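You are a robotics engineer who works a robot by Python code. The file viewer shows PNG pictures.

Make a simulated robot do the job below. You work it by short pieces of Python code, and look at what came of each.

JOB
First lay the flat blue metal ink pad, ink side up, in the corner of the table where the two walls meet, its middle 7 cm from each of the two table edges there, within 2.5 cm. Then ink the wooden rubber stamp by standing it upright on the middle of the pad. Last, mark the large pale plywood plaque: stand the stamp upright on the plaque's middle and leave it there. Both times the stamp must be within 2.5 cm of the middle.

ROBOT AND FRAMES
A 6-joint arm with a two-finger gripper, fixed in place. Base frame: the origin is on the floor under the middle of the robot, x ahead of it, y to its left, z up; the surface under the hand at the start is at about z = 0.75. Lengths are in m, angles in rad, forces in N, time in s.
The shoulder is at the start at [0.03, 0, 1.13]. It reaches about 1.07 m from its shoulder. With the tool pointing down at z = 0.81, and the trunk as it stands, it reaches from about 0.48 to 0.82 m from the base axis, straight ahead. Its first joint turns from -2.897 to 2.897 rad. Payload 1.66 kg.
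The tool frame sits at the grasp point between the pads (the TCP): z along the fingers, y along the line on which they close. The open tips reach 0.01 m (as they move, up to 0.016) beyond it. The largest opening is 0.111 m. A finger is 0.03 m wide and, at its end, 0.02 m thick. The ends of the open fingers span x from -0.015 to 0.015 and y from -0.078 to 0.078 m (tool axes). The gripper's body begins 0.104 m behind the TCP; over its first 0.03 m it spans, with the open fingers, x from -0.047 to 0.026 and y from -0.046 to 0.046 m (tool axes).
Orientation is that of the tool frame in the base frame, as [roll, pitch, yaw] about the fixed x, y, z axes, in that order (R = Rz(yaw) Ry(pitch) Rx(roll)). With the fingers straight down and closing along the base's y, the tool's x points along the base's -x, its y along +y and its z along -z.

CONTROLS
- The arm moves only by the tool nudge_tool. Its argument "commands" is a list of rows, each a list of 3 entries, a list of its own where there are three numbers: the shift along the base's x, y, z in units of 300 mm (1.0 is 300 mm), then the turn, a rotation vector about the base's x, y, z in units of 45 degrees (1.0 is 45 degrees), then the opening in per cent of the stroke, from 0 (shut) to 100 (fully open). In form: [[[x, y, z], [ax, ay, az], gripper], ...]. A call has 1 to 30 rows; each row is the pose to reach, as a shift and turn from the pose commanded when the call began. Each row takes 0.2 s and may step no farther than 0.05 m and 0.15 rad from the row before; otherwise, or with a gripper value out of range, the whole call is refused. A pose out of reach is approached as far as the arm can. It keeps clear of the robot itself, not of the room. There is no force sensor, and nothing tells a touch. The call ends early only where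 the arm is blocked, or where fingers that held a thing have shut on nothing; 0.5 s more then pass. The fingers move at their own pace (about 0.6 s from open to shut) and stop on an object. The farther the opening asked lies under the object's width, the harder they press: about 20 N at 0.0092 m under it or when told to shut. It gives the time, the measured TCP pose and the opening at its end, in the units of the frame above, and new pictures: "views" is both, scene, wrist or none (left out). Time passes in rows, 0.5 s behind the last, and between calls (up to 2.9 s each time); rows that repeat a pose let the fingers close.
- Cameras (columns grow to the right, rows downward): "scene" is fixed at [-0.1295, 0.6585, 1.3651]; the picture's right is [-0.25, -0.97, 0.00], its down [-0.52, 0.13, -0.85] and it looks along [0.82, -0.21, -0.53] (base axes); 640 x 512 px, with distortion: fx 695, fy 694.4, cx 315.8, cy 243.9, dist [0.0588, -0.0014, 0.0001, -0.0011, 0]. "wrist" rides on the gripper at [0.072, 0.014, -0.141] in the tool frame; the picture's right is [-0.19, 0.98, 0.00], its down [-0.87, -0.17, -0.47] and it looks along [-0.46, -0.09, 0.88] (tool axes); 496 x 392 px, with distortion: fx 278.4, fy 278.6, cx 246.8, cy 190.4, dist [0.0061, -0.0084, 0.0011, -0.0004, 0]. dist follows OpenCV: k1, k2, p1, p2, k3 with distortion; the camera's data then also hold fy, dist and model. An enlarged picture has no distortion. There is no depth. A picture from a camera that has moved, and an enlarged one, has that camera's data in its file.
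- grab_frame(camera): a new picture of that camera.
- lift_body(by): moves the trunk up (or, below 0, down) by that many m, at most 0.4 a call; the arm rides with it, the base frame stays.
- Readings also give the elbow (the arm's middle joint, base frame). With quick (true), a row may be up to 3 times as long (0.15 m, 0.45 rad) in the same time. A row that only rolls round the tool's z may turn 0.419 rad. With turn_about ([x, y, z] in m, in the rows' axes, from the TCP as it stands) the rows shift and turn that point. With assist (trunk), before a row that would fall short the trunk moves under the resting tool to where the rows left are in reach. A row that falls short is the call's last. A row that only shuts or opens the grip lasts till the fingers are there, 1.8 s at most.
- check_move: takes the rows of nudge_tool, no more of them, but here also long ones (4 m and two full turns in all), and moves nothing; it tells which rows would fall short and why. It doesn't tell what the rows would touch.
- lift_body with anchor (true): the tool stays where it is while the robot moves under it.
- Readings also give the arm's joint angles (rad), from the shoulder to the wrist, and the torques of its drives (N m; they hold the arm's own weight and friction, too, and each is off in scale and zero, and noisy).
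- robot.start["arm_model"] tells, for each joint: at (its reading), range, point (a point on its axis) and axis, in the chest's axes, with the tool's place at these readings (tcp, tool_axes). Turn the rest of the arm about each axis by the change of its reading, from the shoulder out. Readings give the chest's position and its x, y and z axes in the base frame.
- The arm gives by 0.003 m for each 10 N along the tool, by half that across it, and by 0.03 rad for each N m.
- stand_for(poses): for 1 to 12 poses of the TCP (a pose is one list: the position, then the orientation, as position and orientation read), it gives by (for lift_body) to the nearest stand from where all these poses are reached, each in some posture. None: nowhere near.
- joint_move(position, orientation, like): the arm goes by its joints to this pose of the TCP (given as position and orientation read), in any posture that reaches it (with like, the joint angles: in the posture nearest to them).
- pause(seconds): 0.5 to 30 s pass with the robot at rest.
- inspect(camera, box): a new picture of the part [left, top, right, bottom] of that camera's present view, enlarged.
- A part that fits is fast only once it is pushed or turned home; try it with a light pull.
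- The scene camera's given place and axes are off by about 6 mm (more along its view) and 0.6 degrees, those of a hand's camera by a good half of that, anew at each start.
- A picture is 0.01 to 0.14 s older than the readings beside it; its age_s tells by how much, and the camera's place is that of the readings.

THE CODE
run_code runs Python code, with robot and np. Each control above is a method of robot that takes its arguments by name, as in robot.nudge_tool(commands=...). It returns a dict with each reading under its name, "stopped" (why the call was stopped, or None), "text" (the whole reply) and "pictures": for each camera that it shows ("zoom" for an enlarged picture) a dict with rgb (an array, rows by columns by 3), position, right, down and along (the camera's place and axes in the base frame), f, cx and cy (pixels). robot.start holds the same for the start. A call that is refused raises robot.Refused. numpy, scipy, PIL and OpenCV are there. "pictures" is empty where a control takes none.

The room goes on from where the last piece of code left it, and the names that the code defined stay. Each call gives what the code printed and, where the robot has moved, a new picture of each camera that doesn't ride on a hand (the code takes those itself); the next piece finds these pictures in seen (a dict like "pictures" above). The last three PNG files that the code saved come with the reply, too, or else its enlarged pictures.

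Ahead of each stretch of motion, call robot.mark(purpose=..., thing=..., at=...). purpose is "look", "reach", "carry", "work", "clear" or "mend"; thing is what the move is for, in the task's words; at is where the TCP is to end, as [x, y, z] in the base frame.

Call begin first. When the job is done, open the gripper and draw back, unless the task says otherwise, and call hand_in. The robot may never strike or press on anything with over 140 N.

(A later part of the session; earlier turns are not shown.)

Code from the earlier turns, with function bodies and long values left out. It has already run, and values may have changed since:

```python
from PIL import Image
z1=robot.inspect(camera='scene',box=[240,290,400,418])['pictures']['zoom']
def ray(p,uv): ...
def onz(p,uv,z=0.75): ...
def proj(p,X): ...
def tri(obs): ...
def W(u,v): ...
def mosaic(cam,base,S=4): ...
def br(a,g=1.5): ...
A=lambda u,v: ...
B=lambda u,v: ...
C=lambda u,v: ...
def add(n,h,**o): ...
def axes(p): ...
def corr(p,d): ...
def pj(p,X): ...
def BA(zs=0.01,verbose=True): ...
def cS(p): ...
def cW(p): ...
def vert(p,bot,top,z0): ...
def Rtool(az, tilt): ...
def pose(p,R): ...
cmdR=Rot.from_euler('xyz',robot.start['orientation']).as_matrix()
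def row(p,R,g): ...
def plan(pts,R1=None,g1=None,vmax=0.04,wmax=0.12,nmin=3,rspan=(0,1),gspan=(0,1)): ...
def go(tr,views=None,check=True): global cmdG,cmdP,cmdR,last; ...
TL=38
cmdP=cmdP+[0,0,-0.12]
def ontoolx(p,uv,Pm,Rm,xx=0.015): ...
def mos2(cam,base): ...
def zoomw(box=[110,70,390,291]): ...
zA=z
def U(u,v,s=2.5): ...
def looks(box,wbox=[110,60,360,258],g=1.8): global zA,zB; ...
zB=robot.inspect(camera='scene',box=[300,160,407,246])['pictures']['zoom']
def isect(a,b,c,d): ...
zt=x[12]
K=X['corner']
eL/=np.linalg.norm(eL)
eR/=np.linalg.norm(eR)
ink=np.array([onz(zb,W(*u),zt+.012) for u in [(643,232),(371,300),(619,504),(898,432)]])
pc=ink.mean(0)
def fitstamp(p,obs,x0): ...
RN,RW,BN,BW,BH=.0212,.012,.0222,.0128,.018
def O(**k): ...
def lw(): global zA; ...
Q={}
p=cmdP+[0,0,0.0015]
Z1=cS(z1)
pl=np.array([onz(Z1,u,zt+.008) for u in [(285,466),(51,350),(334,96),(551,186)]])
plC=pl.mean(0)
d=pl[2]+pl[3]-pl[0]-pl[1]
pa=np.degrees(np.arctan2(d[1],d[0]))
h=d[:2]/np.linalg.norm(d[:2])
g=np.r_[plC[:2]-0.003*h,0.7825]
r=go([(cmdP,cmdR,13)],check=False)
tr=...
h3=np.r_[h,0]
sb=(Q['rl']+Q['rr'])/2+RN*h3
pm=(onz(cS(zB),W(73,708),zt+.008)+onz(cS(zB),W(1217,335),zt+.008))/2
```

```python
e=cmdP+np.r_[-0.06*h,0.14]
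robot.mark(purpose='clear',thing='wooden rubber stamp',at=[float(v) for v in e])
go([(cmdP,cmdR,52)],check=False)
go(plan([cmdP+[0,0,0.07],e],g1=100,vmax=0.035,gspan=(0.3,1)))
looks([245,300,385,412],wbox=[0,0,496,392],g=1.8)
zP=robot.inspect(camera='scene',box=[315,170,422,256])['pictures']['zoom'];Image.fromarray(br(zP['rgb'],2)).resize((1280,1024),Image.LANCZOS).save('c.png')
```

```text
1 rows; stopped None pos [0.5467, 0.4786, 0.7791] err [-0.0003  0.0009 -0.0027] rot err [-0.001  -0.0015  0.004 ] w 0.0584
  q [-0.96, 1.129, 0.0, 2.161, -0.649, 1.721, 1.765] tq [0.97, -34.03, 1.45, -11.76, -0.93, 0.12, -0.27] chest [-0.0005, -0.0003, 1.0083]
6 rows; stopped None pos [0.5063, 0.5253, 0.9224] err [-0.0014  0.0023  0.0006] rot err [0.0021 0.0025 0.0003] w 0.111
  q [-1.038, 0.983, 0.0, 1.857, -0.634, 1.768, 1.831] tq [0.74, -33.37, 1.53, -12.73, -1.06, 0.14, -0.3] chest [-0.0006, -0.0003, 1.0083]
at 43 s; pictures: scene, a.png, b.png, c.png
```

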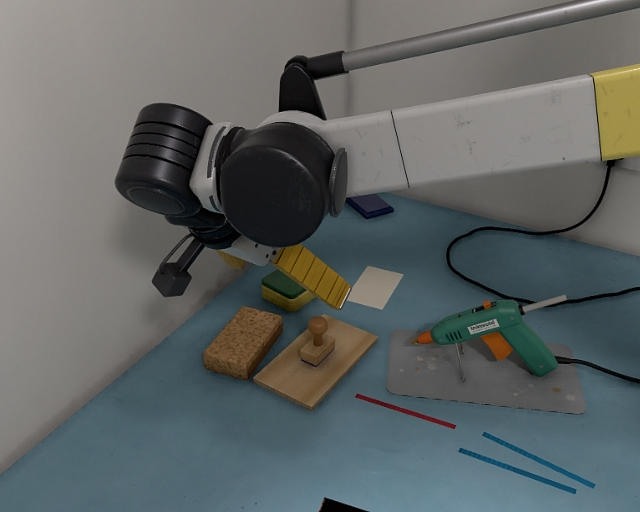

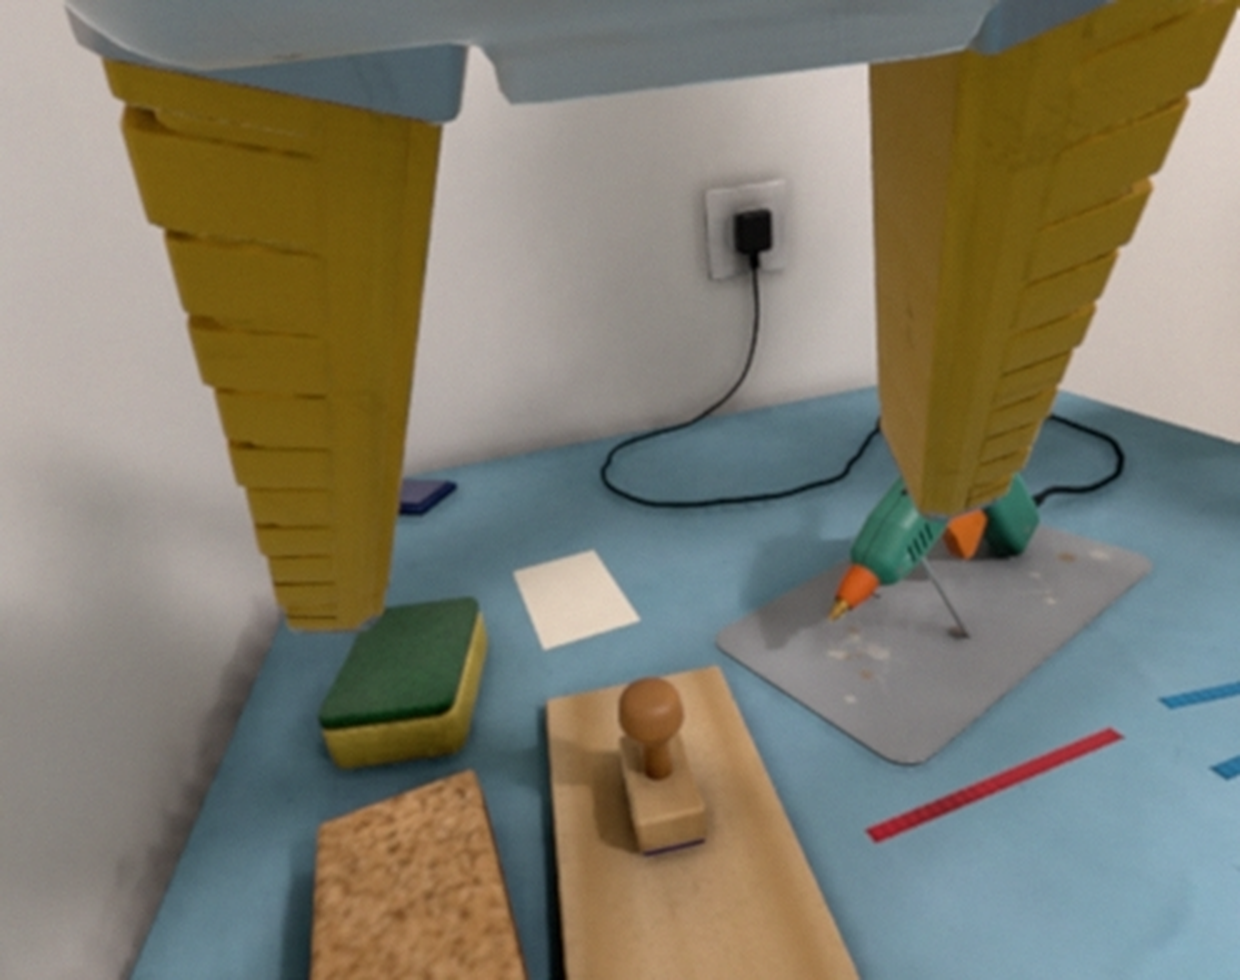

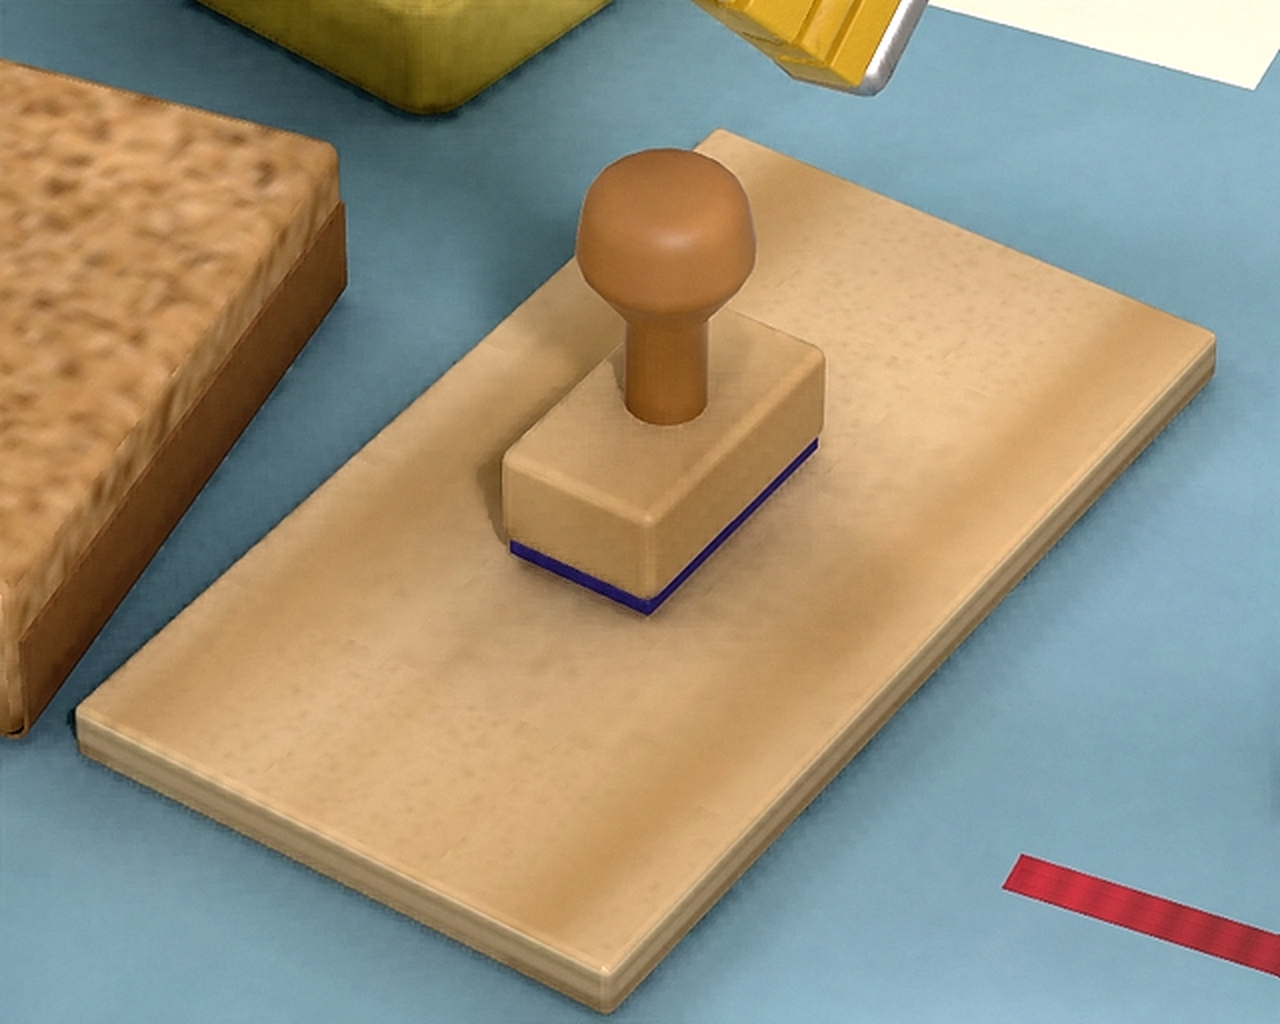

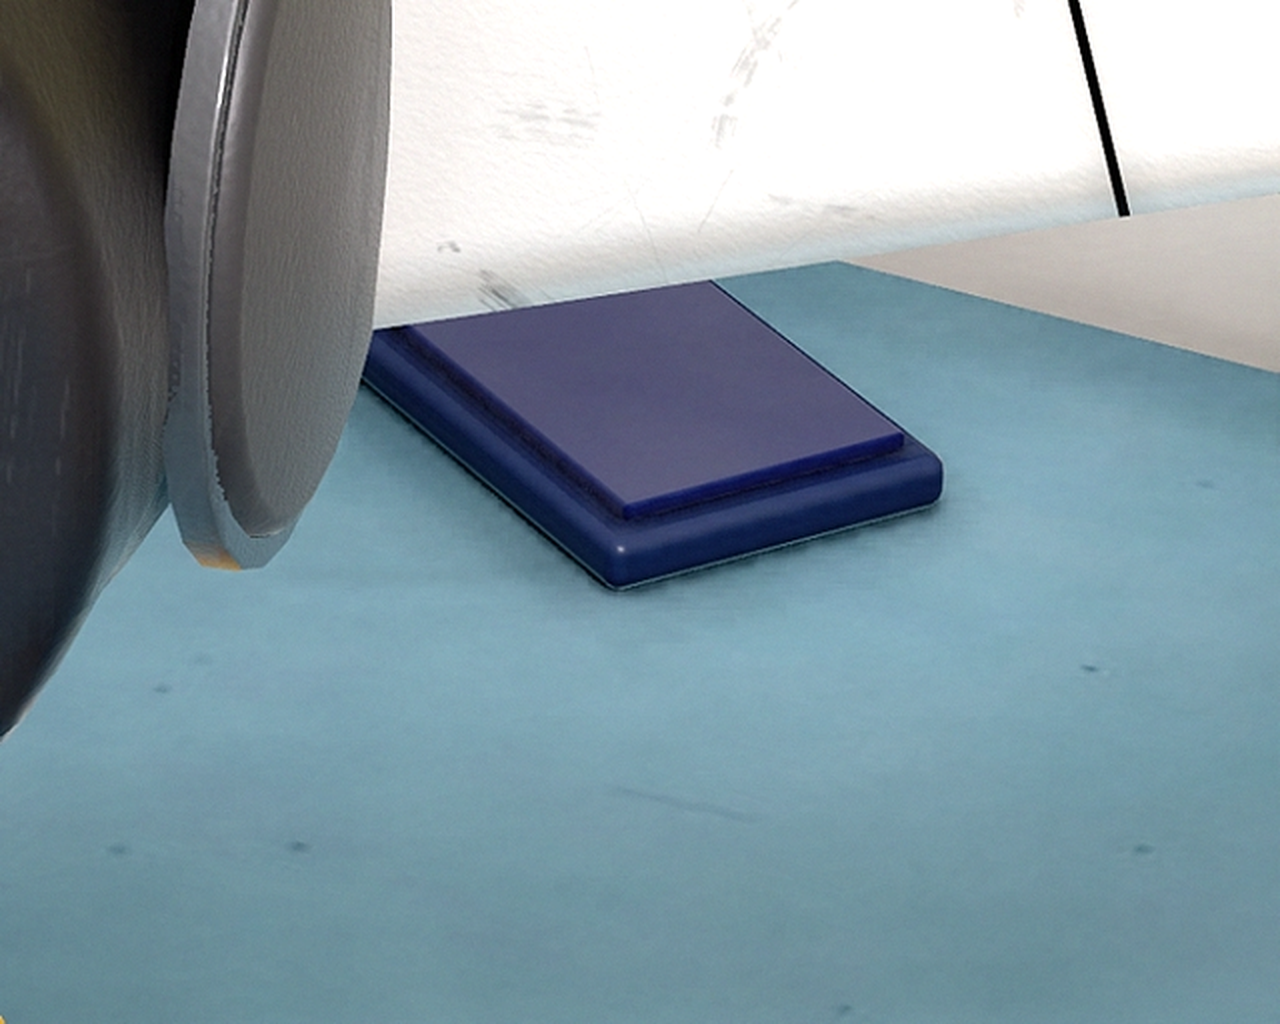

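```python
zb=cS(zB);f=lambda u:onz(zb,W(*u),zt+.008)
pm=np.mean([f(u) for u in [(73,708),(1217,335),(718,127),(608,972)]],0);sm=(f((510,555))+f((818,449)))/2;print('stamp off middle',np.linalg.norm(sm-pm))
zp_=cS(zP);d=(onz(zp_,W(625,505),zt+.012)+onz(zp_,W(904,433),zt+.012))/2-(ink[2]+ink[3])/2;print('pad to edges',(pc+d-K)@eL,(pc+d-K)@eR)
z=robot.inspect(camera='scene',box=[400,270,560,398])['pictures']['zoom'];Image.fromarray(br(z['rgb'])).save('a.png')
```

```text
stamp off middle 0.0027521201568949877
pad to edges 0.06877502829237835 0.06965960873510989
at 43 s; pictures: a.png
```

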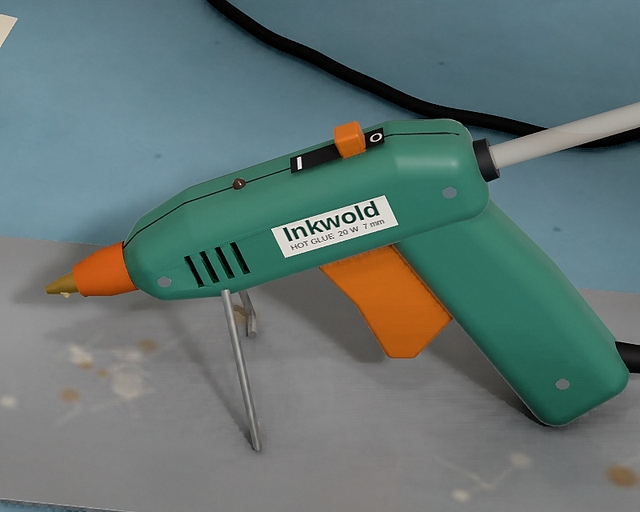

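Request:
hand_in()

```text
Handed in.
```

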